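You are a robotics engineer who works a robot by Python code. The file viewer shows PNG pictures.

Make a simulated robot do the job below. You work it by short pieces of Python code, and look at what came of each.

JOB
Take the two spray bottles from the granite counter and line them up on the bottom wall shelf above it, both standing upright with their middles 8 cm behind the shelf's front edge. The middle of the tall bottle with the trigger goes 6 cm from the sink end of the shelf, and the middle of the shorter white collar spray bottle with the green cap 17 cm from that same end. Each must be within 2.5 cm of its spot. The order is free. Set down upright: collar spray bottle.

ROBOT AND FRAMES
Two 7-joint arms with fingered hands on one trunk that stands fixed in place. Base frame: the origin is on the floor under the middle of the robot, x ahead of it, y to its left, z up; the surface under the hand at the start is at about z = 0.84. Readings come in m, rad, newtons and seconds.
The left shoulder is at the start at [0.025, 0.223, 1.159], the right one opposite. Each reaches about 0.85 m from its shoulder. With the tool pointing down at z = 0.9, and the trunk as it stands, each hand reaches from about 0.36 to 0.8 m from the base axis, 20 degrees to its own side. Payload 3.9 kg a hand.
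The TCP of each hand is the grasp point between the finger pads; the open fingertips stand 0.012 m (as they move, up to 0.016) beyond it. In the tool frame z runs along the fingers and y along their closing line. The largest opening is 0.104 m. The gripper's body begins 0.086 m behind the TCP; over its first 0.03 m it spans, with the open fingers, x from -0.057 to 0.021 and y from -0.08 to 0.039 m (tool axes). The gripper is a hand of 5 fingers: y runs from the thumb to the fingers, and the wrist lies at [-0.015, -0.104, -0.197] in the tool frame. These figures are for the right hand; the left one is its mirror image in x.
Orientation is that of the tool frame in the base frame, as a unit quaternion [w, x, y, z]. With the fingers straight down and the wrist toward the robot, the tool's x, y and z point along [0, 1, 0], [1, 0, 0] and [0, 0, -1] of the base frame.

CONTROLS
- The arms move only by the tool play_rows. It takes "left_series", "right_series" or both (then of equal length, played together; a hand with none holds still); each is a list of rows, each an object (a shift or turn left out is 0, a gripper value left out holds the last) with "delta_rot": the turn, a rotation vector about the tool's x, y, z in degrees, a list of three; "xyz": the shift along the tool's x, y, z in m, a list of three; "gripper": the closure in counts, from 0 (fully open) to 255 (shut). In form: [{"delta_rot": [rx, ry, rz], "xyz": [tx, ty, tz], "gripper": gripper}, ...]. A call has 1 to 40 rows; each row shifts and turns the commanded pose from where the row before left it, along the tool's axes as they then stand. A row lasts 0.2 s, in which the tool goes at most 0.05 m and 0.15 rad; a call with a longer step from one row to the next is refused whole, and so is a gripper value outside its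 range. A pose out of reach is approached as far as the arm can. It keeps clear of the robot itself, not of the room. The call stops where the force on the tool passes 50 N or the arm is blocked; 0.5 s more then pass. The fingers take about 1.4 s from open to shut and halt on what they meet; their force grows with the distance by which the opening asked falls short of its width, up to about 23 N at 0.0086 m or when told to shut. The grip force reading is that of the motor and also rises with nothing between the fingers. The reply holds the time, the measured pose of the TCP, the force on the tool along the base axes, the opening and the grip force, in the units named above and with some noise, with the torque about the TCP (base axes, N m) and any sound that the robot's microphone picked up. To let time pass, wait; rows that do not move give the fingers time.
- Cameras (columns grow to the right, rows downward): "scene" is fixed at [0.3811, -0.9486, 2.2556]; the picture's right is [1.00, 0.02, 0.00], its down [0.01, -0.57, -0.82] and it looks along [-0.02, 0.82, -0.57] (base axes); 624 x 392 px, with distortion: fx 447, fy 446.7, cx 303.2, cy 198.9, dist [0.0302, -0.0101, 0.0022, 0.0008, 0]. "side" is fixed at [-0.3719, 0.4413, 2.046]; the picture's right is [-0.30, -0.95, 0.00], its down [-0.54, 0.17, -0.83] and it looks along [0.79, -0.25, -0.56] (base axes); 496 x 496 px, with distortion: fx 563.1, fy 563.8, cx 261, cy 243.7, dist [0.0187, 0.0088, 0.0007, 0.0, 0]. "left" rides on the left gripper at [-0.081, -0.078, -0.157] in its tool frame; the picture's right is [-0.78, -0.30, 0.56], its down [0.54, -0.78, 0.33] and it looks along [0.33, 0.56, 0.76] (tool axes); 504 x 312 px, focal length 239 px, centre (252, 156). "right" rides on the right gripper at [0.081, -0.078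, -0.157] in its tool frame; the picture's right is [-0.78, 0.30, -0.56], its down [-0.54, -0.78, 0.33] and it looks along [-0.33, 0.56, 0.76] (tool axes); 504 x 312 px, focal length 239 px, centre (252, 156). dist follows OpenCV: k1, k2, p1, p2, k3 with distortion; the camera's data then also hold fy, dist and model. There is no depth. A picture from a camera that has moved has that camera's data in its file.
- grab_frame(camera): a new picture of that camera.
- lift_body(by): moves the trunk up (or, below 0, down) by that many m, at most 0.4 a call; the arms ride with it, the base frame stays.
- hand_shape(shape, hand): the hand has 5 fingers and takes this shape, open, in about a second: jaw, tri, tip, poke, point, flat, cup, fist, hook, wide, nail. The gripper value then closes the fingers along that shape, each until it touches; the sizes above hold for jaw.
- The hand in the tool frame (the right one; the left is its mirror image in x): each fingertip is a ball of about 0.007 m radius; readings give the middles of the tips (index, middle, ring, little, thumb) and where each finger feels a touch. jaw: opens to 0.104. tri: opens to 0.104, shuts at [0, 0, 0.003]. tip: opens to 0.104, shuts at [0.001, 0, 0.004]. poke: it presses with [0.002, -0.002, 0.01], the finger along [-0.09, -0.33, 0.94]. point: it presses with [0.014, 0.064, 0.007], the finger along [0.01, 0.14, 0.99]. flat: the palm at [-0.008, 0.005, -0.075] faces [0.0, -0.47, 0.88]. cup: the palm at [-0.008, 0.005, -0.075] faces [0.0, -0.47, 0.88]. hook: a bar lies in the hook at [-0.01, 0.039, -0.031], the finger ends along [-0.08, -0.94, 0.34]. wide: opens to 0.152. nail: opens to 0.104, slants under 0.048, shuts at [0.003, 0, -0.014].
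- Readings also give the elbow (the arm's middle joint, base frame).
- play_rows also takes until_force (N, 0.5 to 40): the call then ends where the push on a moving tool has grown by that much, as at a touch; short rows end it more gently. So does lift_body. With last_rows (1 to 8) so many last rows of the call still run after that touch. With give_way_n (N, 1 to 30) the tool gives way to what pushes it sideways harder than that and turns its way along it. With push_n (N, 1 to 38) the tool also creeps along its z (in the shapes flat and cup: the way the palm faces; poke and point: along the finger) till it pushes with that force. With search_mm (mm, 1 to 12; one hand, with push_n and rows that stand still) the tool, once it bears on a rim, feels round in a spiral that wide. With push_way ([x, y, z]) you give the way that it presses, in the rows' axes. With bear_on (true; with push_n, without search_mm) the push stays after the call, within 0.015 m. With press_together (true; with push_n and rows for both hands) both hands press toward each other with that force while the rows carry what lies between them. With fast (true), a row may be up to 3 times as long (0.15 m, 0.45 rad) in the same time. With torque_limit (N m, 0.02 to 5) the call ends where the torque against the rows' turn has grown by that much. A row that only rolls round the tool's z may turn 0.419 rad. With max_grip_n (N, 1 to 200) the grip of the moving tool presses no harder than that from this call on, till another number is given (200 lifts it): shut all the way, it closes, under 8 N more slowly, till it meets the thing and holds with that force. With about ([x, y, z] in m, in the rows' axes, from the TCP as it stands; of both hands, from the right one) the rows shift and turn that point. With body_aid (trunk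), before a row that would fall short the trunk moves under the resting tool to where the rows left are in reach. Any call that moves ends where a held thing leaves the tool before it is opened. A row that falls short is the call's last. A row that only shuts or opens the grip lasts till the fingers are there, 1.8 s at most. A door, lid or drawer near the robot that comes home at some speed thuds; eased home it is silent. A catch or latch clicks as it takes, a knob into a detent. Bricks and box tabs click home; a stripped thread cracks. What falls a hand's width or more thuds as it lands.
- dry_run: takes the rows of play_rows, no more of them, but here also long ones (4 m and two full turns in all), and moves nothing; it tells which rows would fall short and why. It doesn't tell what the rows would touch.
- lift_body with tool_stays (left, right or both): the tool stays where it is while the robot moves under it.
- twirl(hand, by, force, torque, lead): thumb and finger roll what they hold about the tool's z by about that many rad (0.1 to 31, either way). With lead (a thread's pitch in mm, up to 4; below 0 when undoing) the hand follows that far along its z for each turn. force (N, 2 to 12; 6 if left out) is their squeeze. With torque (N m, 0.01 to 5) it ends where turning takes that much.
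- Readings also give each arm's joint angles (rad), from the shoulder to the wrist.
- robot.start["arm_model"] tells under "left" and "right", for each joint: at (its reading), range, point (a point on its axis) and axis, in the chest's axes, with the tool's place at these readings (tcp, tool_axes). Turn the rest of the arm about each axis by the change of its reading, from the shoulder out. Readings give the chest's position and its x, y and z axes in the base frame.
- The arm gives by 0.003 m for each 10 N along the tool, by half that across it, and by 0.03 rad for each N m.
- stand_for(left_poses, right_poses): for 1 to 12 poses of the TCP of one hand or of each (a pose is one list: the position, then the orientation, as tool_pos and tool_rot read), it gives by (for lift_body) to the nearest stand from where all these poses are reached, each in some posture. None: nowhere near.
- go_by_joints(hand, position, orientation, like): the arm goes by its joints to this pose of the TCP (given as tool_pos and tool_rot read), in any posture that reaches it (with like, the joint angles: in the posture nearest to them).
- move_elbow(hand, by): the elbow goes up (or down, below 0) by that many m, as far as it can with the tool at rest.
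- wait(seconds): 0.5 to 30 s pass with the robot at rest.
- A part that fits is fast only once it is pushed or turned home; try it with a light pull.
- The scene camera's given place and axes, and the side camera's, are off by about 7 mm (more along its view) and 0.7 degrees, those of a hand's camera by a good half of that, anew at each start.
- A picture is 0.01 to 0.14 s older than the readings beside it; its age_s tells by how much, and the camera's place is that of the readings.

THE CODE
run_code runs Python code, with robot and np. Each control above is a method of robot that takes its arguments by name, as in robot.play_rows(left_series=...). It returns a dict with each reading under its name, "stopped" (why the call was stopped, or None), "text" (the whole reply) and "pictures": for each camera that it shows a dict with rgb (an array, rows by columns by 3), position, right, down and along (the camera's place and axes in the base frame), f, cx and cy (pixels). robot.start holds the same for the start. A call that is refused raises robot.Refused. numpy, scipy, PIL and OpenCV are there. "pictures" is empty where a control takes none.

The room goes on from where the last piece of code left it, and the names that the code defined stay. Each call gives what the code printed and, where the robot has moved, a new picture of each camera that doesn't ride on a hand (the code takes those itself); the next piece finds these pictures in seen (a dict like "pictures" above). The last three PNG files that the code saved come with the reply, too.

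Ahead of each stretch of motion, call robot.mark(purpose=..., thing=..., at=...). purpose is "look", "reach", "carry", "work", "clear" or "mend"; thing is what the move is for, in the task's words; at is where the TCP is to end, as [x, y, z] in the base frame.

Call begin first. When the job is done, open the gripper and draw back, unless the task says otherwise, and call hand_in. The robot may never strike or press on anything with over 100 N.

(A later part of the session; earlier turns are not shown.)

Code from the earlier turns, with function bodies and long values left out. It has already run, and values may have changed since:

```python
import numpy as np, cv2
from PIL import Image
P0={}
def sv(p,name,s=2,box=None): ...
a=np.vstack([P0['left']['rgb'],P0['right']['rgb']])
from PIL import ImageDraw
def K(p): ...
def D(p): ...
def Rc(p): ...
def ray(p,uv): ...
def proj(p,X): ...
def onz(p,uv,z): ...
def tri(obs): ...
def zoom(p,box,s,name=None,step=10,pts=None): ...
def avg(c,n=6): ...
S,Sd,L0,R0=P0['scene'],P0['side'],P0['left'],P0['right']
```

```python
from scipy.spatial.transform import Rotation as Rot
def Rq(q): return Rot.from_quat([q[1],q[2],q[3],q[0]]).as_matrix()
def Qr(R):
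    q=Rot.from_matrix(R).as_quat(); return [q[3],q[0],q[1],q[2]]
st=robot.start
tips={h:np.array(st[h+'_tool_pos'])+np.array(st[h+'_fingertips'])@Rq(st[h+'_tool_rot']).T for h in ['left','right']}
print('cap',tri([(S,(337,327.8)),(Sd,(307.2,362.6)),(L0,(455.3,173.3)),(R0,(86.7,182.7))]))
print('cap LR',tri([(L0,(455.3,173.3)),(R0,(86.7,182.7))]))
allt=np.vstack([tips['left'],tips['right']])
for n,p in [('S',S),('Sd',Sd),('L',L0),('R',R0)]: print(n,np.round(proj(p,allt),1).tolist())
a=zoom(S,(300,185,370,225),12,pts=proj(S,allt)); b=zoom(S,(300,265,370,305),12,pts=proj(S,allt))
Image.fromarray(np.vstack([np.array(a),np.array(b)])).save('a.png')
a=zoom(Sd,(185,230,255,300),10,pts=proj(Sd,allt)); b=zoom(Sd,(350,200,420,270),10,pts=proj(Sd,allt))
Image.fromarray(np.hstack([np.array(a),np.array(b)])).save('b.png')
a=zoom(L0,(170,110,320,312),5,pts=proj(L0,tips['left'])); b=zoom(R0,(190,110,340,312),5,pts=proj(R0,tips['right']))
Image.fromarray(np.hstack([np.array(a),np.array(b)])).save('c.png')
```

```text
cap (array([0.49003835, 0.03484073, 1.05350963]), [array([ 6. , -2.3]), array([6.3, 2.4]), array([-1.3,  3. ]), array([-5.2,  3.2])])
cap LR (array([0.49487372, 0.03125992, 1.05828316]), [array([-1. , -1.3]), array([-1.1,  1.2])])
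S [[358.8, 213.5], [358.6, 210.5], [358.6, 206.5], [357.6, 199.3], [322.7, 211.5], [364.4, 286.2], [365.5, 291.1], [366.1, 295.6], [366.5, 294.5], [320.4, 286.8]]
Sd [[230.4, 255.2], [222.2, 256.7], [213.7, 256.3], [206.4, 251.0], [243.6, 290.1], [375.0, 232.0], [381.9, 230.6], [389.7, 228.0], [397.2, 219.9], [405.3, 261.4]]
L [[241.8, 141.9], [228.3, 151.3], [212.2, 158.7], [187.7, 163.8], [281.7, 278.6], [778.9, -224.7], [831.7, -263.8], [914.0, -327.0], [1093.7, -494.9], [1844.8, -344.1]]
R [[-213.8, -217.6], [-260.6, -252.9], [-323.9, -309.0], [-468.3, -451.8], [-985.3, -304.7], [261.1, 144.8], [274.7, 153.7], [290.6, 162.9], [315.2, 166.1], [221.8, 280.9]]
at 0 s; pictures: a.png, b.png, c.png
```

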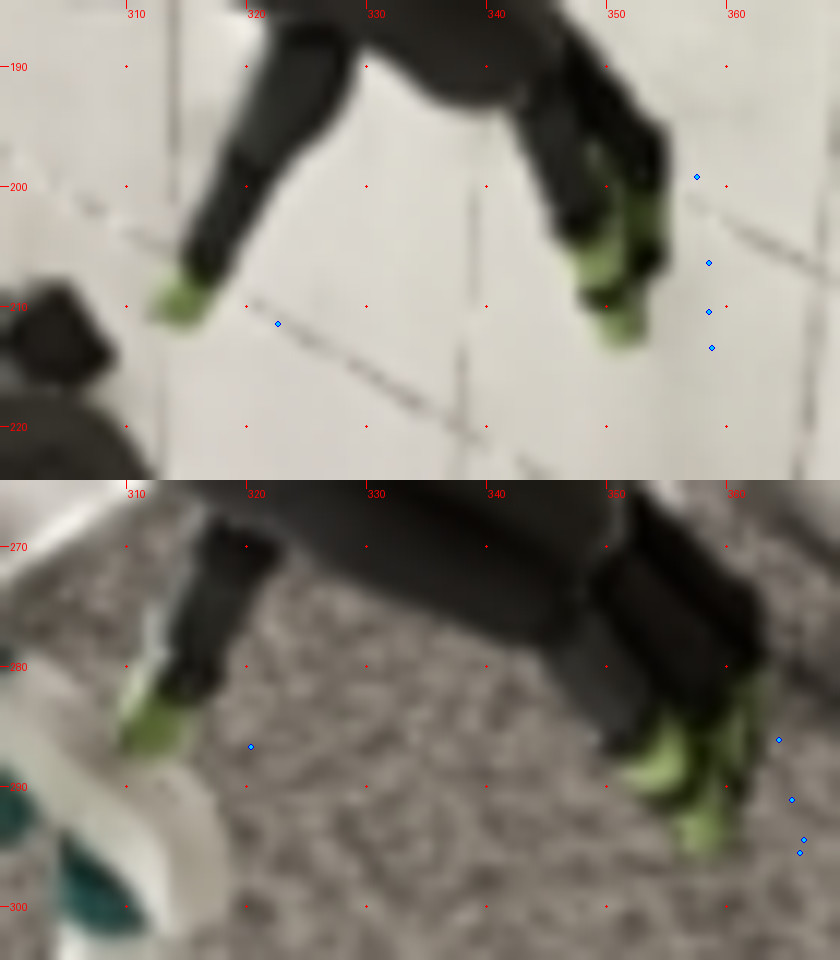

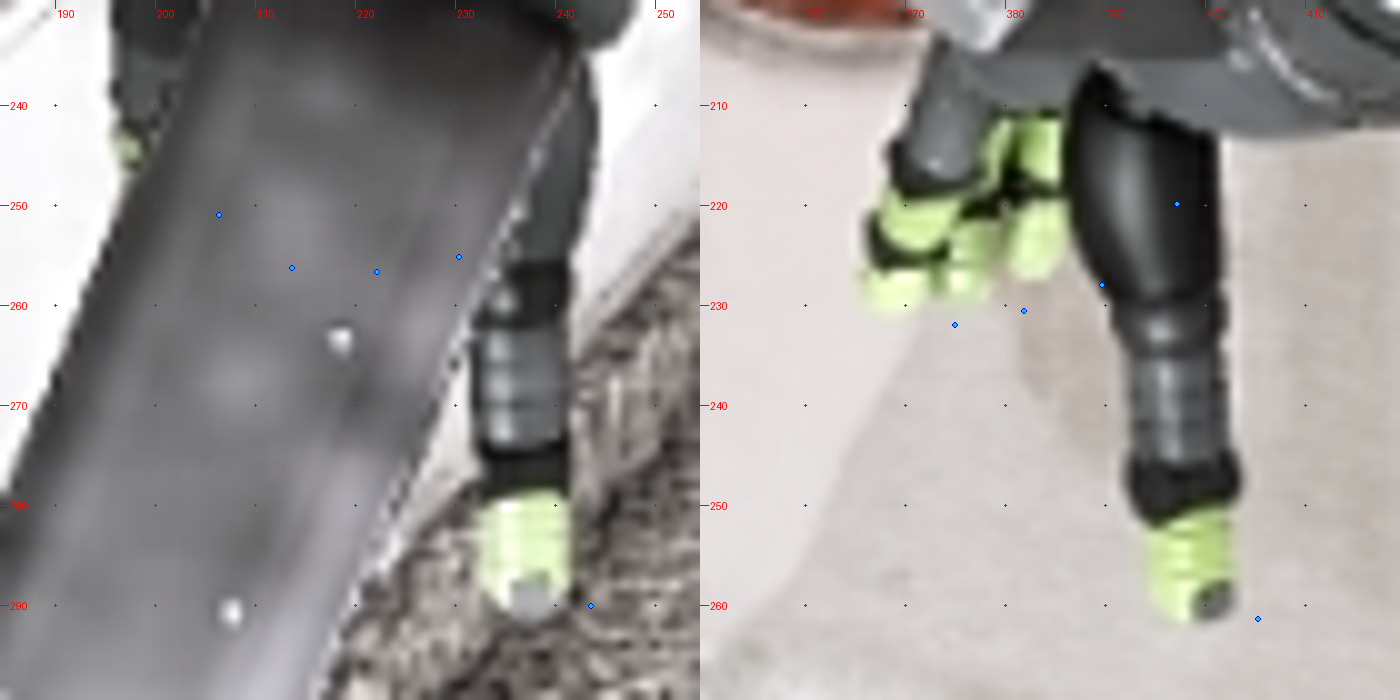

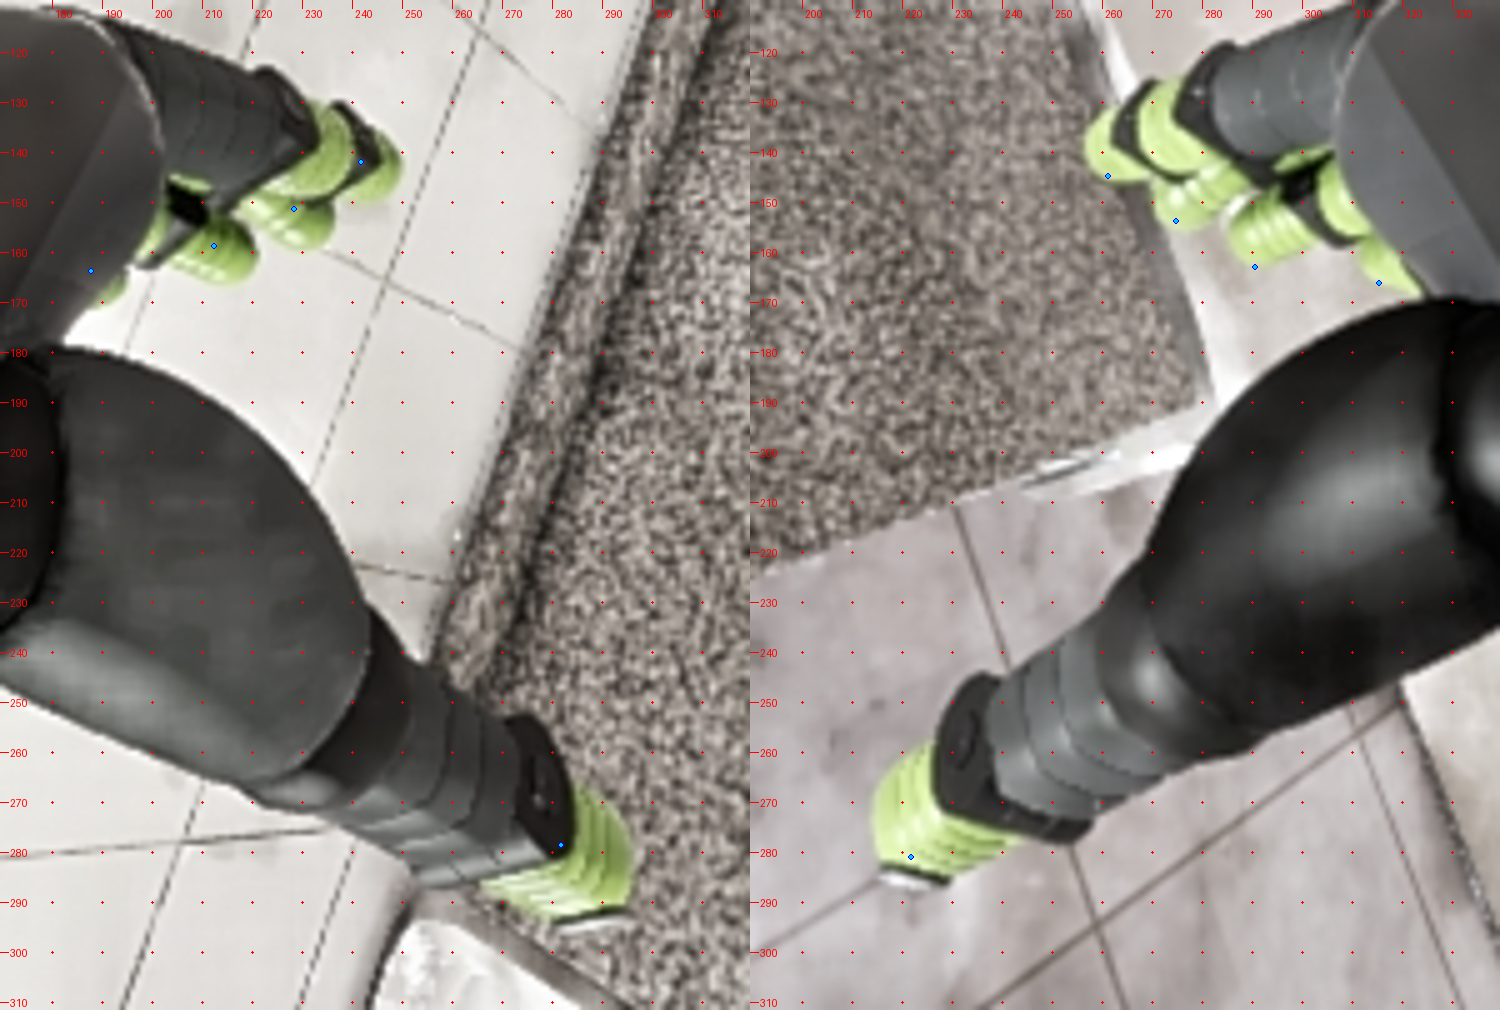

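```python
from scipy.optimize import least_squares
cams={'S':S,'Sd':Sd,'L':L0,'R':R0}
sig={'S':(0.007,0.7),'Sd':(0.007,0.7),'L':(0.004,0.4),'R':(0.004,0.4)}
def adj(p,x):
    q=dict(p); R=Rc(p)@Rot.from_rotvec(x[3:6]).as_matrix()
    q['position']=np.array(p['position'])+Rc(p)@x[:3]; q['right'],q['down'],q['along']=R.T; return q
tl,tr=tips['left'],tips['right']
known=[('S',tl[4],(314.4,209.7),.7),('S',tl[0],(351.2,211.6),.7),('S',tr[4],(312.1,285.2),.7),('S',tr[2],(358.2,293.8),.8),
('Sd',tl[4],(237,287),1),('Sd',tr[4],(398.7,257.7),1),('Sd',tr[0],(368.8,228),.8),('Sd',tr[1],(376.3,226.5),.8),('Sd',tr[2],(383.3,224.3),.8),
('L',tl[0],(243,143),1.5),('L',tl[1],(229.5,152.5),1.5),('L',tl[2],(213.5,159.5),1.5),('L',tl[4],(285,281),3),
('R',tr[0],(263,139.5),1.5),('R',tr[1],(276.5,149),1.5),('R',tr[2],(292,156),1.5),('R',tr[4],(223.5,274.5),3)]
unk={'fc':[('S',(292.3,140.0)),('Sd',(157,245))],'bc':[('S',(349,114.7)),('Sd',(16.3,200.7))],
'cap':[('S',(337,327.8)),('Sd',(307.2,362.6)),('L',(455.3,173.3)),('R',(86.7,182.7))],
'noz':[('S',(298.3,279.7)),('Sd',(265.3,401)),('L',(416.3,295))]}
def bundle(cams,known,unk,extra=None,e0=[]):
    names=list(cams); un=list(unk)
    X0=np.concatenate([tri([(cams[c],np.array(uv)) for c,uv in unk[k]])[0] for k in un])
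    def unpack(x):
        C={c:adj(cams[c],x[6*i:6*i+6]) for i,c in enumerate(names)}
        o=6*len(names); X={k:x[o+3*i:o+3*i+3] for i,k in enumerate(un)}
        return C,X,x[o+3*len(un):]
    def f(x):
        C,X,e=unpack(x); r=[]
        for i,c in enumerate(names):
            r+=list(x[6*i:6*i+3]/sig[c][0])+list(x[6*i+3:6*i+6]/np.radians(sig[c][1]))
        for c,Xk,uv,s in known: r+=list((proj(C[c],Xk)[0]-uv)/s)
        for k in un:
            for c,uv in unk[k]: r+=list((proj(C[c],X[k])[0]-uv)/0.6)
        r.append((X['fc'][2]-X['bc'][2])/0.0005)
        if extra: r+=list(extra(C,X,e))
        return np.array(r)
    s=least_squares(f,np.r_[np.zeros(6*len(names)),X0,e0],x_scale=0.01,loss='soft_l1',f_scale=2)
    return unpack(s.x)+(s,)
C,X,e,s=bundle(cams,known,unk)
print(s.cost,np.round(s.x[:24].reshape(4,6),4)); print(X); print(np.round(s.fun,1))
d=X['bc']-X['fc']; print(np.linalg.norm(d),np.degrees(np.arctan2(d[1],d[0])))
zoom(S,(330,170,624,392),5,'a.png'); zoom(Sd,(0,220,170,496),5,'b.png'); zoom(L0,(0,0,360,200),4,'c.png')
```

```text
5.246326849828602 [[ 0.0017  0.0002  0.0051 -0.0042  0.0165 -0.0023]
 [ 0.0022 -0.0026  0.0013 -0.0091  0.0091 -0.001 ]
 [-0.0007 -0.0009  0.0017 -0.0009 -0.0036  0.0047]
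 [-0.0015  0.0045  0.0012 -0.0024  0.0009  0.0009]]
{'fc': array([0.33899955, 0.36814666, 1.56040984]), 'bc': array([0.54031906, 0.5715255 , 1.56042185]), 'cap': array([0.4975105 , 0.03065815, 1.03829685]), 'noz': array([0.36633002, 0.18165571, 1.10577741])}
[ 0.2  0.   0.7 -0.3  1.4 -0.2  0.3 -0.4  0.2 -0.7  0.7 -0.1 -0.2 -0.2
  0.4 -0.1 -0.5  0.7 -0.4  1.1  0.3 -0.3  0.1  0.1  0.5 -0.1 -0.4  0.1
  0.1 -0.2 -0.3  0.   0.2 -0.6  0.1  0.   0.   0.3 -0.8  0.4  0.2 -0.1
  0.2 -0.3  0.1 -0.3  0.1  0.1 -0.2 -0.  -0.3 -0.2 -0.2 -0.4  0.1  1.1
  0.1 -0.  -0.2  0.1 -0.1 -0.1 -0.   0.2 -0.  -0.  -0.2 -0.1  0.2  0.
 -0.1  0.1  0.1 -0.   0.5 -0.   0.2  0.1 -0.1  0.1 -0. ]
0.2861686537834035 45.291550851495884
at 0 s; pictures: a.png, b.png, c.png
```

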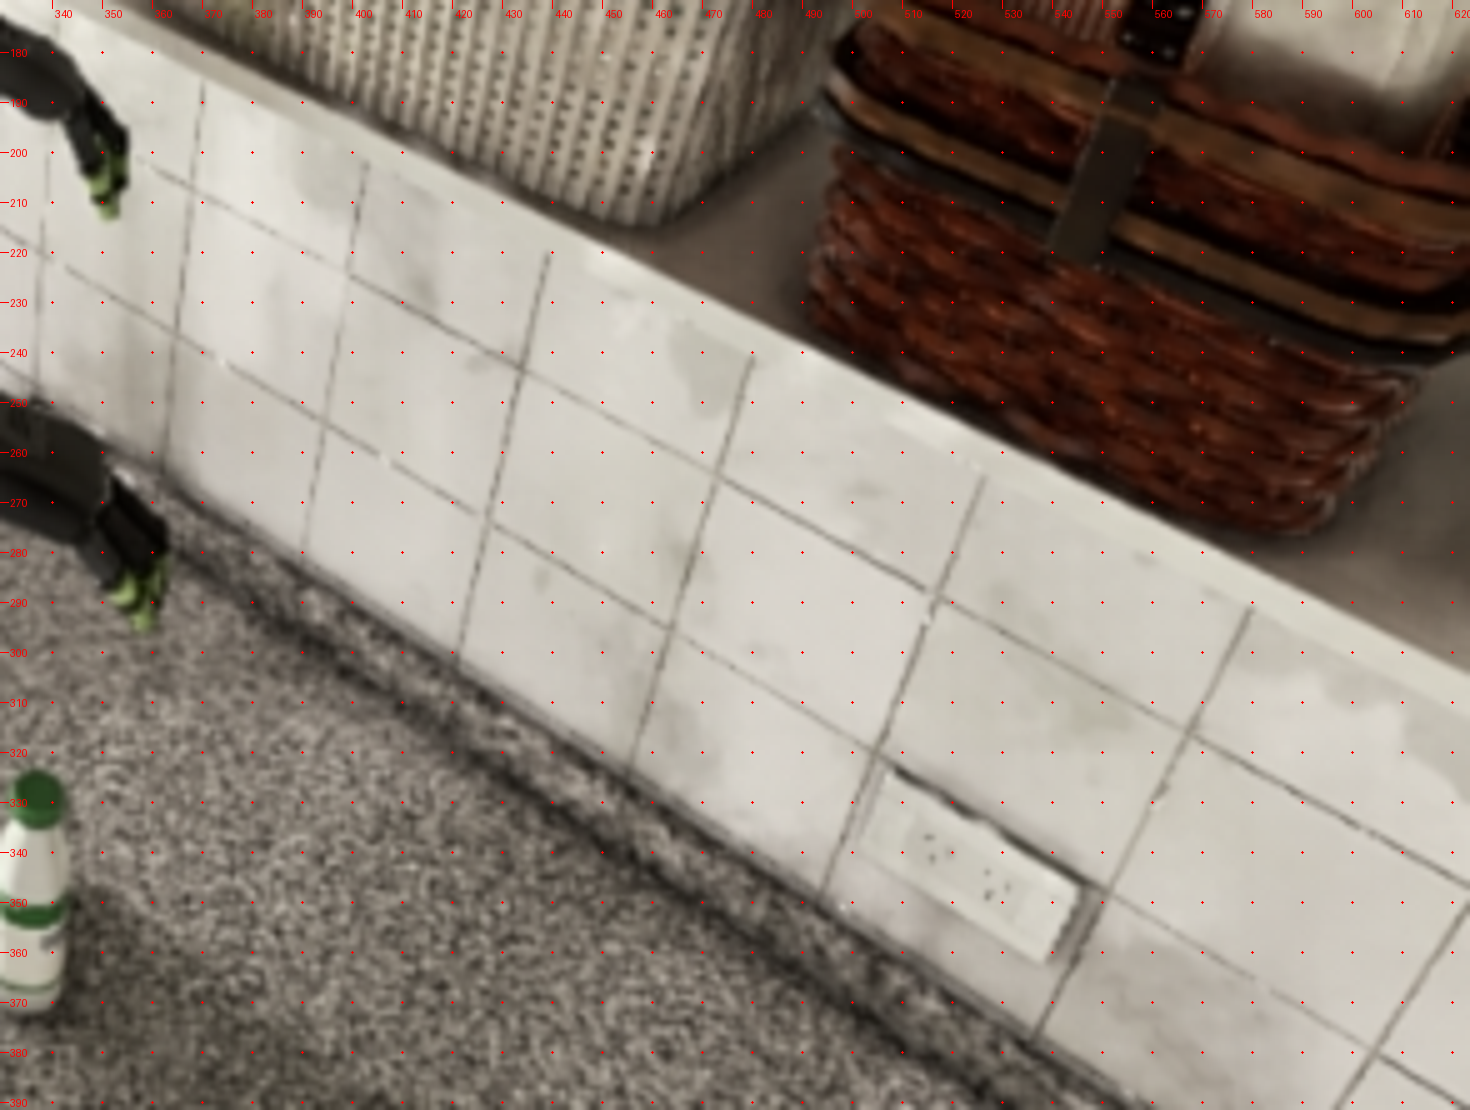

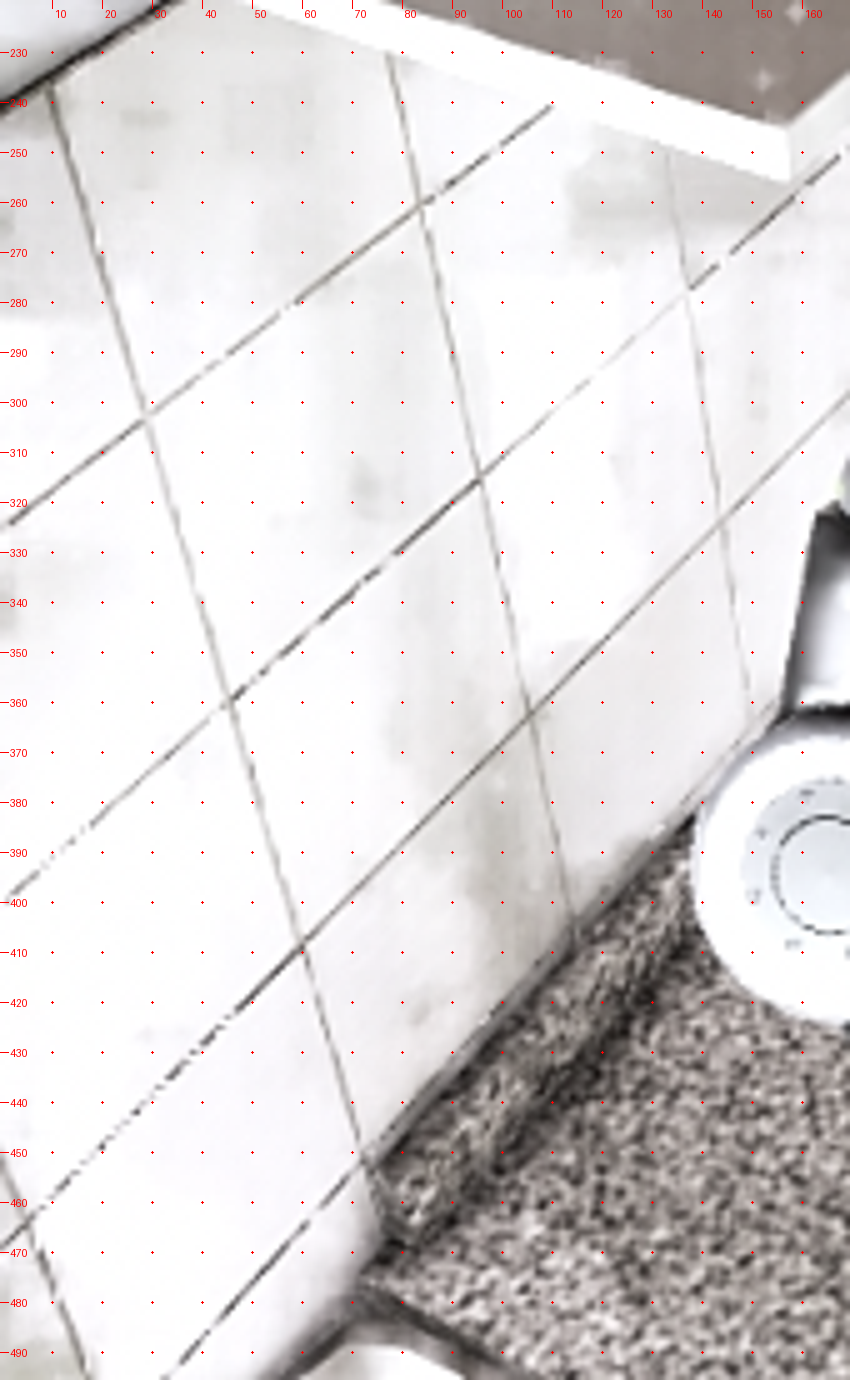

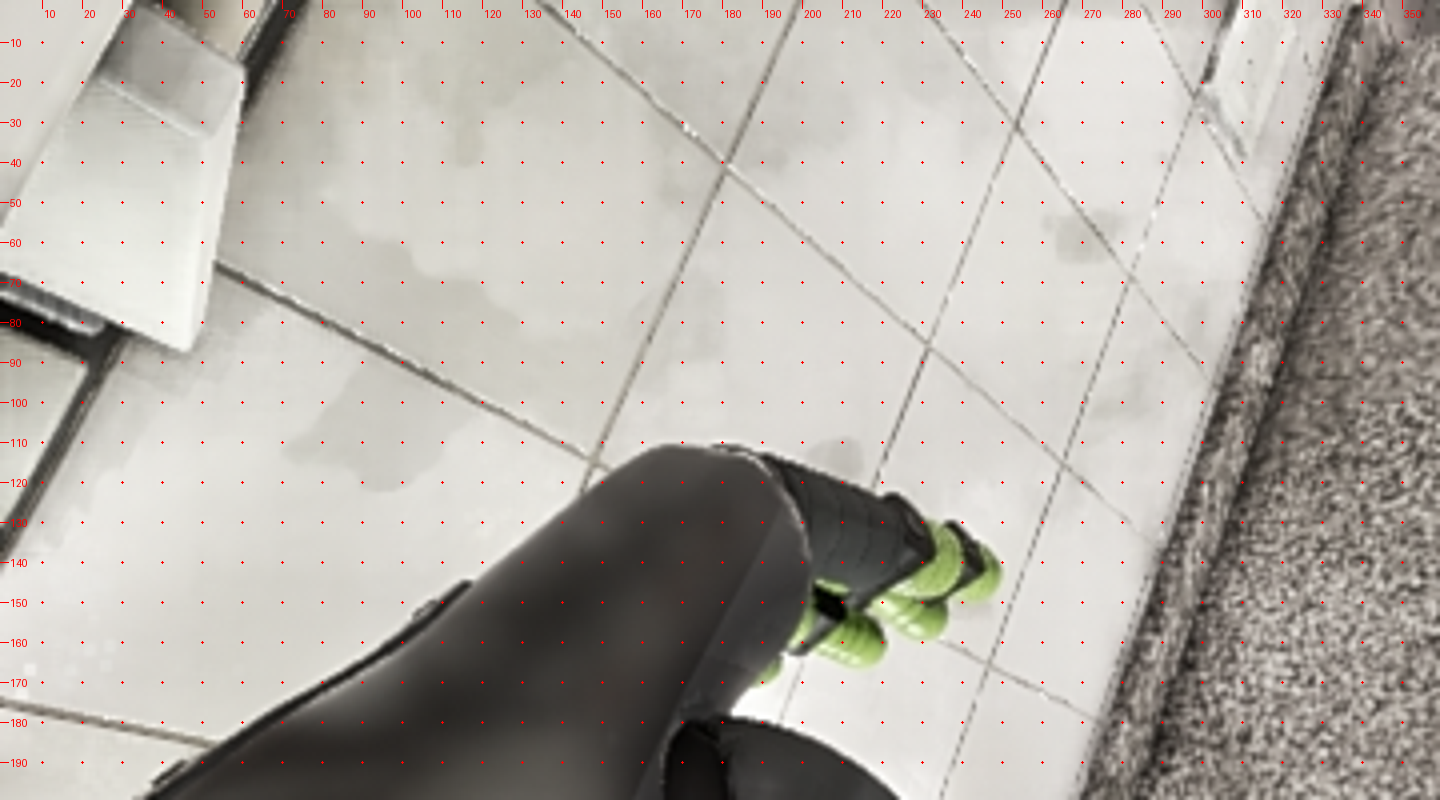

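```python
def frame(th): return np.array([np.sin(th),-np.cos(th),0]),np.array([np.cos(th),np.sin(th),0])
U,N=frame(np.radians(45.3))
def onplane(p,uv,P,n):
    o,d=ray(p,uv); return o+d*((P-o)@n)/(d@n)
tiles={'S':[(364.8,236.3),(368,208),(399.5,224.6),(394.3,254.5),(434,243.7),(427.2,274.2),(473.4,265),(463.7,295.6),(517,289),(505,320.4),(567.4,316.5),(551.3,348.2),(604.7,380.6),(338,220.7),(290,102.8)],
'Sd':[(9.5,236),(28.8,302.8),(45.7,359.6),(59.8,408.8),(72,451.7),(83.6,261),(95.6,315.3),(105.6,362.4),(137.3,277.6),(143.7,323.8),(5,463.5)],
'L':[(181,40.8),(148.2,114.8),(231.6,86),(253.7,31),(282,69.5),(265.4,116),(247,166.5)]}
for c in tiles:
    for uv in tiles[c]:
        Xp=onplane(C[c],uv,X['bc'],N); print(c,uv,np.round([(Xp-X['bc'])@U,Xp[2]],3))
```

```text
S (364.8, 236.3) [0.132 1.061]
S (368, 208) [0.131 1.206]
S (399.5, 224.6) [0.281 1.209]
S (394.3, 254.5) [0.28  1.058]
S (434, 243.7) [0.428 1.208]
S (427.2, 274.2) [0.43  1.058]
S (473.4, 265) [0.579 1.208]
S (463.7, 295.6) [0.578 1.06 ]
S (517, 289) [0.726 1.208]
S (505, 320.4) [0.728 1.06 ]
S (567.4, 316.5) [0.876 1.208]
S (551.3, 348.2) [0.877 1.059]
S (604.7, 380.6) [1.028 1.058]
S (338, 220.7) [-0.016  1.059]
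S (290, 102.8) [-0.315  1.509]
Sd (9.5, 236) [-0.032  1.508]
Sd (28.8, 302.8) [-0.033  1.36 ]
Sd (45.7, 359.6) [-0.033  1.211]
Sd (59.8, 408.8) [-0.034  1.063]
Sd (72, 451.7) [-0.035  0.915]
Sd (83.6, 261) [0.115 1.358]
Sd (95.6, 315.3) [0.116 1.209]
Sd (105.6, 362.4) [0.116 1.062]
Sd (137.3, 277.6) [0.265 1.209]
Sd (143.7, 323.8) [0.263 1.062]
Sd (5, 463.5) [-0.182  1.066]
L (181, 40.8) [0.42  1.353]
L (148.2, 114.8) [0.272 1.353]
L (231.6, 86) [0.419 1.206]
L (253.7, 31) [0.568 1.205]
L (282, 69.5) [0.565 1.057]
L (265.4, 116) [0.419 1.057]
L (247, 166.5) [0.271 1.059]
at 0 s; pictures: none, as the robot has not moved
```

```python
tidx=[]
for c in tiles:
    for uv in tiles[c]:
        Xp=onplane(C[c],uv,X['bc'],N); tidx.append((c,np.array(uv),round(((Xp-X['bc'])@U+0.025)/0.149),round((Xp[2]-1.06)/0.149)))
edge=[('S',(360,171.3)),('S',(390,187.5)),('S',(470,225.8)),('S',(600,290.7)),('Sd',(190,217.5)),('Sd',(240,173))]
def extra(C,X,e):
    th,dw,u0,z0,tw,thh=e; U,N=frame(th); r=[]
    for c,uv,i,j in tidx:
        r+=list((proj(C[c],N*dw+U*(u0+i*tw)+np.array([0,0,z0+j*thh]))[0]-uv)/0.5)
    r.append((X['bc']-X['fc'])@U/0.001)
    return r
C,X,e,s=bundle(cams,known,unk,extra,[np.radians(45.3),X['bc']@N,X['bc']@U-0.025,1.06,0.149,0.149])
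print(s.cost,np.round(s.x[:24].reshape(4,6),4)); print(X,e,np.degrees(e[0])); print(np.round(s.fun,1))
U,N=frame(e[0]); FC=X['fc'].copy(); ZS=FC[2]
print('wall behind front',e[1]-FC@N,'depth',(X['bc']-FC)@N)
cov=np.linalg.inv(s.jac.T@s.jac); print(np.round(np.sqrt(np.diag(cov))[24:],4))
def W(u,n,z): return FC+U*u+N*n+np.array([0,0,z-ZS])
def toW(P): P=np.array(P); return np.array([(P-FC)@U,(P-FC)@N,P[2]])
zoom(S,(260,0,624,330),4,'a.png',step=20,pts=proj(C['S'],[W(u,0,ZS) for u in np.arange(0,1.1,.05)]+[W(.06,.08,ZS),W(.17,.08,ZS)]))
zoom(Sd,(0,0,420,280),4,'b.png',step=20,pts=proj(C['Sd'],[W(u,0,ZS) for u in np.arange(0,1.8,.05)]+[W(.06,.08,ZS),W(.17,.08,ZS)]))
```

```text
14.01212150479203 [[ 0.0054  0.0018  0.0088 -0.0034  0.0143  0.0008]
 [-0.0001 -0.0001  0.0007 -0.0071  0.011  -0.0026]
 [-0.0012 -0.0003  0.0016  0.0014 -0.0019  0.0047]
 [-0.0016  0.0044  0.0012 -0.0029  0.0009  0.0003]]
{'fc': array([0.33933734, 0.36925254, 1.55878652]), 'bc': array([0.54172016, 0.57229273, 1.55872557]), 'cap': array([0.49695663, 0.0303124 , 1.0394726 ]), 'noz': array([0.36628375, 0.1814748 , 1.10581392])} [ 0.78547599  0.79572992 -0.0481834   1.04892957  0.15010655  0.15026344] 45.0044593594802
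[ 0.8  0.3  1.3 -0.3  1.2  0.1 -0.  -0.   0.1 -0.6  0.9 -0.2 -0.3 -0.1
  0.4  0.2 -0.3  0.7 -0.4  1.1  0.3 -0.4  0.1  0.   0.4 -0.3 -0.3 -0.2
  0.  -0.1 -0.2 -0.   0.3 -0.9  0.1  0.1 -0.1  0.4 -0.9  0.6  0.1  0.2
  0.2 -0.3  0.2 -0.3  0.1  0.1 -0.1 -0.1 -0.3 -0.2 -0.2 -0.4  0.1  1.1
  0.1 -0.1 -0.5  0.2 -0.3  0.2  0.3  0.1  0.2 -0.4  0.3 -0.1  0.2 -0.1
 -0.   0.3  0.1  0.   0.8  0.2  0.1 -0.1 -0.   0.3  0.1 -0.1  0.6  0.1
 -1.  -0.4 -0.   0.2 -0.3  0.3 -0.2 -0.  -0.4 -0.4 -0.1  0.1  0.6  0.7
  0.2 -0.4  0.3  0.6  0.2 -0.   0.5 -0.8 -0.6 -0.2 -0.4 -0.1  0.8 -0.6
  0.2  0.3  0.1 -0.1  0.1  0.2 -0.4  0.6 -0.7  0.8 -1.1 -0.2 -0.6 -0.3
  0.5 -0.4  0.4  0.3  0.3 -0.3  1.2  0.   0.5 -0.3 -0.3  0.4  0.4 -0.4
  0.7  0.4 -0.8 -0.4 -0.2  0.  -0.8 -0.4]
wall behind front 0.29467956339197876 depth 0.2866773920610547
[0.002  0.0018 0.0015 0.0027 0.0023 0.0015 0.0015 0.0012 0.0027 0.0013
 0.0012 0.0024 0.0035 0.0024 0.0024 0.0028 0.0006 0.0008]
at 0 s; pictures: a.png, b.png
```

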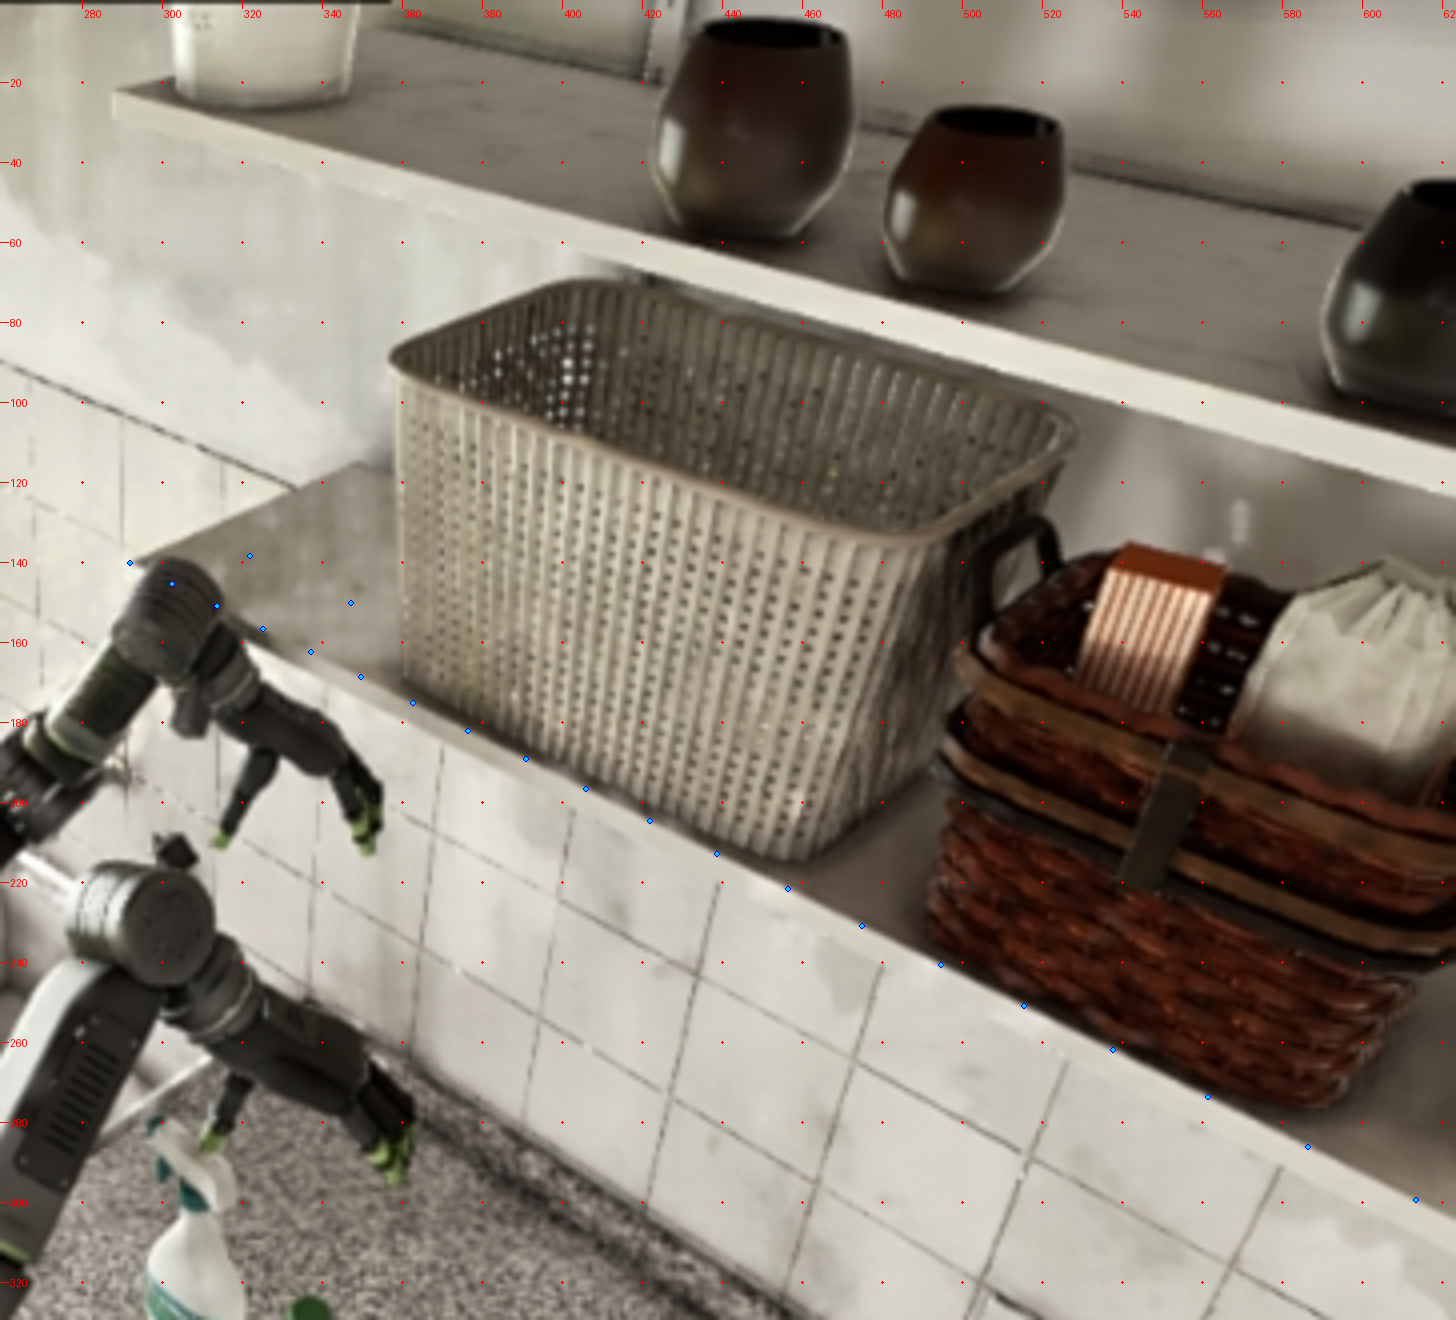

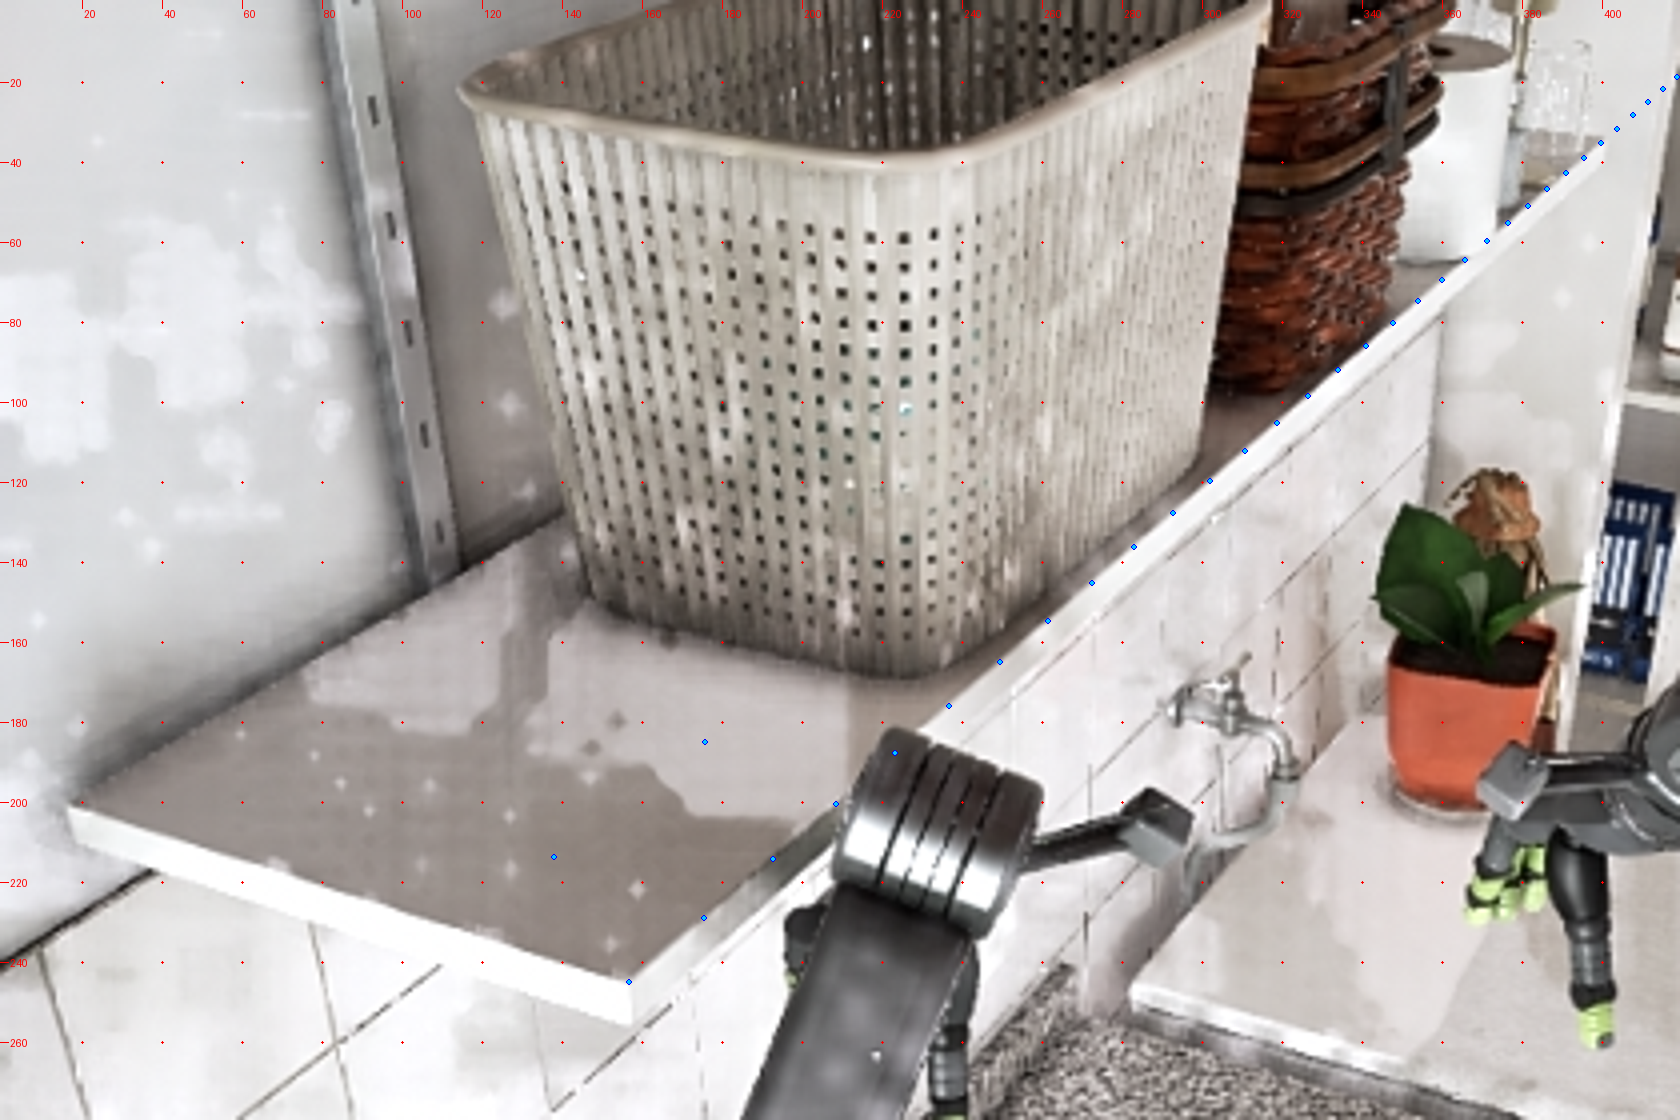

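```python
np.set_printoptions(suppress=True,precision=4,linewidth=160)
cS,cD,cL,cR=C['S'],C['Sd'],C['L'],C['R']
print('FC',FC,'targets',W(.06,.08,ZS),W(.17,.08,ZS))
for uv in [(150,153),(180,161),(210,167.5),(225,169),(235,167)]: print('basket base',toW(onz(cD,uv,ZS)))
for uv in [(288,22.3),(288.5,29),(500,81),(500,91)]: print('upper shelf',toW(onplane(cS,uv,FC,N)))
print('shelf underside',toW(onplane(cD,(157.3,256),FC,N)))
for z in [1.78,1.79,1.80,1.81,1.82]:
    print(z,[toW(onz(cS,uv,z))[:2] for uv in [(357,88),(380,77),(400,69.5),(400,108)]],[toW(onz(cD,uv,z))[:2] for uv in [(114,22),(170,34),(220,40),(260,30)]])
# counter front edge
for z in [0.83,0.84,0.85,0.86,0.87]:
    print(z,[toW(onz(cD,uv,z))[:2] for uv in [(416,295),(361,432)]],[toW(onz(cR,uv,z))[:2] for uv in [(190,225),(230,209),(280,191),(40,283)]],toW(onz(cS,(270,355),z))[:2])
print('cap',toW(X['cap']),'noz',toW(X['noz']))
for z in [0.83,0.84,0.85,0.86]:
    print(z,'short base',onz(cS,(334.7,372),z),onz(cD,(300,424.5),z),'tall base',onz(cS,(313,346.5),z))
print('head seam',[onz(cL,uv,1.115) for uv in [(428,242),(418,288)]])
for z in [1.10,1.11,1.12]: print(z,[onz(cL,uv,z) for uv in [(428,242),(418,288)]],[onz(cD,uv,z) for uv in [(278,381),(267,396)]])
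```

```text
FC [0.3393 0.3693 1.5588] targets [0.4383 0.3834 1.5588] [0.5161 0.3056 1.5588]
basket base [0.2546 0.1976 1.5588]
basket base [0.2528 0.1261 1.5588]
basket base [0.2563 0.0612 1.5588]
basket base [0.2641 0.0332 1.5588]
basket base [0.2801 0.0206 1.5588]
upper shelf [-0.0129 -0.      1.9267]
upper shelf [-0.0112 -0.      1.9088]
upper shelf [ 0.613  -0.      1.9252]
upper shelf [0.6183 0.     1.9058]
shelf underside [-0.0019  0.      1.5397]
1.78 [array([0.2058, 0.059 ]), array([0.1963, 0.1757]), array([0.1984, 0.2727]), array([0.3702, 0.0336])] [array([0.3165, 0.2967]), array([0.2974, 0.1572]), array([0.3068, 0.0603]), array([0.3992, 0.03  ])]
1.79 [array([0.2219, 0.0387]), array([0.2126, 0.1528]), array([0.2147, 0.2478]), array([0.3828, 0.0138])] [array([0.2838, 0.2685]), array([0.2654, 0.1342]), array([0.2744, 0.041 ]), array([0.3634, 0.0118])]
1.8 [array([0.238 , 0.0184]), array([0.2289, 0.13  ]), array([0.2309, 0.2229]), array([ 0.3954, -0.006 ])] [array([0.2511, 0.2404]), array([0.2334, 0.1113]), array([0.242 , 0.0218]), array([ 0.3275, -0.0063])]
1.81 [array([ 0.2541, -0.0019]), array([0.2452, 0.1072]), array([0.2472, 0.198 ]), array([ 0.408 , -0.0257])] [array([0.2183, 0.2122]), array([0.2014, 0.0884]), array([0.2097, 0.0025]), array([ 0.2916, -0.0244])]
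1.82 [array([ 0.2702, -0.0223]), array([0.2615, 0.0844]), array([0.2634, 0.1732]), array([ 0.4206, -0.0455])] [array([0.1856, 0.184 ]), array([0.1693, 0.0655]), array([ 0.1773, -0.0168]), array([ 0.2558, -0.0425])]
0.83 [array([ 0.989 , -0.2662]), array([ 0.3824, -0.2762])] [array([ 0.5861, -0.2673]), array([ 0.7323, -0.2656]), array([ 0.9752, -0.2701]), array([ 0.2477, -0.2674])] [ 0.1564 -0.2641]
0.84 [array([ 0.9764, -0.2677]), array([ 0.3747, -0.2776])] [array([ 0.5823, -0.267 ]), array([ 0.7264, -0.2654]), array([ 0.9659, -0.2698]), array([ 0.2487, -0.2671])] [ 0.1621 -0.2685]
0.85 [array([ 0.9637, -0.2692]), array([ 0.367 , -0.2791])] [array([ 0.5784, -0.2668]), array([ 0.7206, -0.2651]), array([ 0.9566, -0.2695]), array([ 0.2496, -0.2668])] [ 0.1677 -0.273 ]
0.86 [array([ 0.951 , -0.2707]), array([ 0.3593, -0.2805])] [array([ 0.5746, -0.2665]), array([ 0.7147, -0.2649]), array([ 0.9473, -0.2692]), array([ 0.2505, -0.2666])] [ 0.1734 -0.2774]
0.87 [array([ 0.9383, -0.2723]), array([ 0.3516, -0.2819])] [array([ 0.5708, -0.2662]), array([ 0.7088, -0.2647]), array([ 0.938 , -0.2689]), array([ 0.2515, -0.2663])] [ 0.1791 -0.2818]
cap [ 0.3511 -0.1282  1.0395] noz [ 0.1518 -0.1137  1.1058]
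0.83 short base [0.4973 0.0067 0.83  ] [0.4832 0.0439 0.83  ] tall base [0.4212 0.1112 0.83  ]
0.84 short base [0.4965 0.0001 0.84  ] [0.4762 0.0472 0.84  ] tall base [0.421  0.1038 0.84  ]
0.85 short base [ 0.4958 -0.0066  0.85  ] [0.4692 0.0504 0.85  ] tall base [0.4207 0.0964 0.85  ]
0.86 short base [ 0.495  -0.0133  0.86  ] [0.4621 0.0537 0.86  ] tall base [0.4205 0.089  0.86  ]
head seam [array([0.418 , 0.1299, 1.115 ]), array([0.3736, 0.1739, 1.115 ])]
1.1 [array([0.4187, 0.1294, 1.1   ]), array([0.3727, 0.175 , 1.1   ])] [array([0.4138, 0.1363, 1.1   ]), array([0.3821, 0.1724, 1.1   ])]
1.11 [array([0.4182, 0.1298, 1.11  ]), array([0.3733, 0.1743, 1.11  ])] [array([0.4055, 0.1396, 1.11  ]), array([0.3741, 0.1752, 1.11  ])]
1.12 [array([0.4178, 0.1301, 1.12  ]), array([0.3739, 0.1736, 1.12  ])] [array([0.3972, 0.1428, 1.12  ]), array([0.3662, 0.178 , 1.12  ])]
at 0 s; pictures: none, as the robot has not moved
```

```python
ZC=0.84
# silhouette points
sil_short={'S':[(328.3,346),(327.7,356),(327.4,365),(329,370),(334.7,372.2),(340,370.5),(342.3,364),(343,355),(343.6,345)],
'Sd':[(291,389),(290.3,400),(290,412),(291.5,420.5),(299,424.5),(310,423),(316,419),(317.7,407),(319.3,392)],
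'L':[(429.5,185),(428.3,194),(430,202),(436,208.5),(444,210.5),(455,208),(465,202.5),(472,193),(475.5,185)],
'R':[(64.3,191),(65,199),(67,206),(76,212.5),(86,216.2),(93,214.5),(100,206),(104.7,195)]}
def sect(c,a,b,psi,p,z,n=72):
    t=np.linspace(0,2*np.pi,n,endpoint=False)
    x=a*np.sign(np.cos(t))*abs(np.cos(t))**(2/p); y=b*np.sign(np.sin(t))*abs(np.sin(t))**(2/p)
    return np.c_[c[0]+x*np.cos(psi)-y*np.sin(psi),c[1]+x*np.sin(psi)+y*np.cos(psi),np.full(n,z)]
def silres(pts3,sil):
    r=[]
    for c in sil:
        h=cv2.convexHull((proj(C[c],pts3)).astype(np.float32))
        r+=[cv2.pointPolygonTest(h,(float(u),float(v)),True) for u,v in sil[c]]
    return np.array(r)
def m_short(x): return np.vstack([sect(x[:2],x[2],x[3],x[4],x[5],ZC+0.006),sect(x[:2],x[2],x[3],x[4],x[5],x[6])])
s1=least_squares(lambda x:silres(m_short(x),sil_short),[.497,.03,.037,.025,1.3,2.5,.96],diff_step=1e-3,x_scale=[.01,.01,.01,.01,.3,1,.02])
print(s1.x,np.degrees(s1.x[4]),np.round(s1.fun,1))
sil_tall={'S':[(296.2,317),(295.8,326),(297.3,334),(303,341),(308,345),(313,346.6),(318,344.5),(320.8,338),(321,327)],
'Sd':[(257.6,443),(257.4,449),(290.3,428),(290.2,440),(289.3,452),(285,463),(277,473.5)],
'L':[(405.6,263),(407,252),(411,241),(418,232),(425,230.3),(435,233),(442,238),(446,250),(445,265),(440,279),(433,287),(407.5,275)],
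'R':[(5,191.3),(15,192.5),(22,198),(29,207),(30,213),(27,218.5),(15,226),(2,231)]}
s2=least_squares(lambda x:silres(m_short(x),sil_tall),[.403,.145,.052,.028,-.785,2.5,.95],diff_step=1e-3,x_scale=[.01,.01,.01,.01,.3,1,.02])
print(s2.x,np.degrees(s2.x[4]),np.round(s2.fun,1),toW([*s2.x[:2],0]))
def both(c): return proj(C[c],np.vstack([m_short(s1.x)[::2],m_short(s2.x)[::2],[[*s2.x[:2],z] for z in np.arange(.84,1.121,.02)],[[*s1.x[:2],z] for z in np.arange(.84,1.041,.02)]]))
zoom(S,(270,270,370,385),10,'a.png',pts=both('S'));zoom(Sd,(240,340,340,490),8,'b.png',pts=both('Sd'));zoom(L0,(390,150,490,312),8,'c.png',pts=both('L'))
```

```text
[0.4967 0.0307 0.035  0.0265 1.5206 2.6237 0.9506] 87.12164599193011 [ 0.4  0.4  0.4  0.1 -0.1 -0.  -0.3 -0.2 -0.1  0.  -0.   0.3 -0.  -0.2 -0.5 -0.2 -0.  -0.1  0.4 -0.4 -0.3 -0.3 -0.2 -0.1  0.2  0.  -0.3  0.3  0.   0.1  0.2
 -0.3  0.   0.5  0.1]
[ 0.4029  0.1451  0.053   0.0301 -0.7834  2.5867  0.9323] -44.887786805175296 [ 0.1 -0.3  0.6  0.1 -0.2 -0.1  0.3 -0.2  0.1  0.1 -0.1  0.1 -0.5 -0.4 -0.4  0.   0.1 -0.3  0.3 -0.  -0.1  0.1 -0.   0.3 -0.2  0.4 -0.2  0.1  0.  -0.3 -0.
  0.1 -0.   0.3  0.3 -0.2] [ 0.2034 -0.1136  0.    ]
at 0 s; pictures: a.png, b.png, c.png
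```

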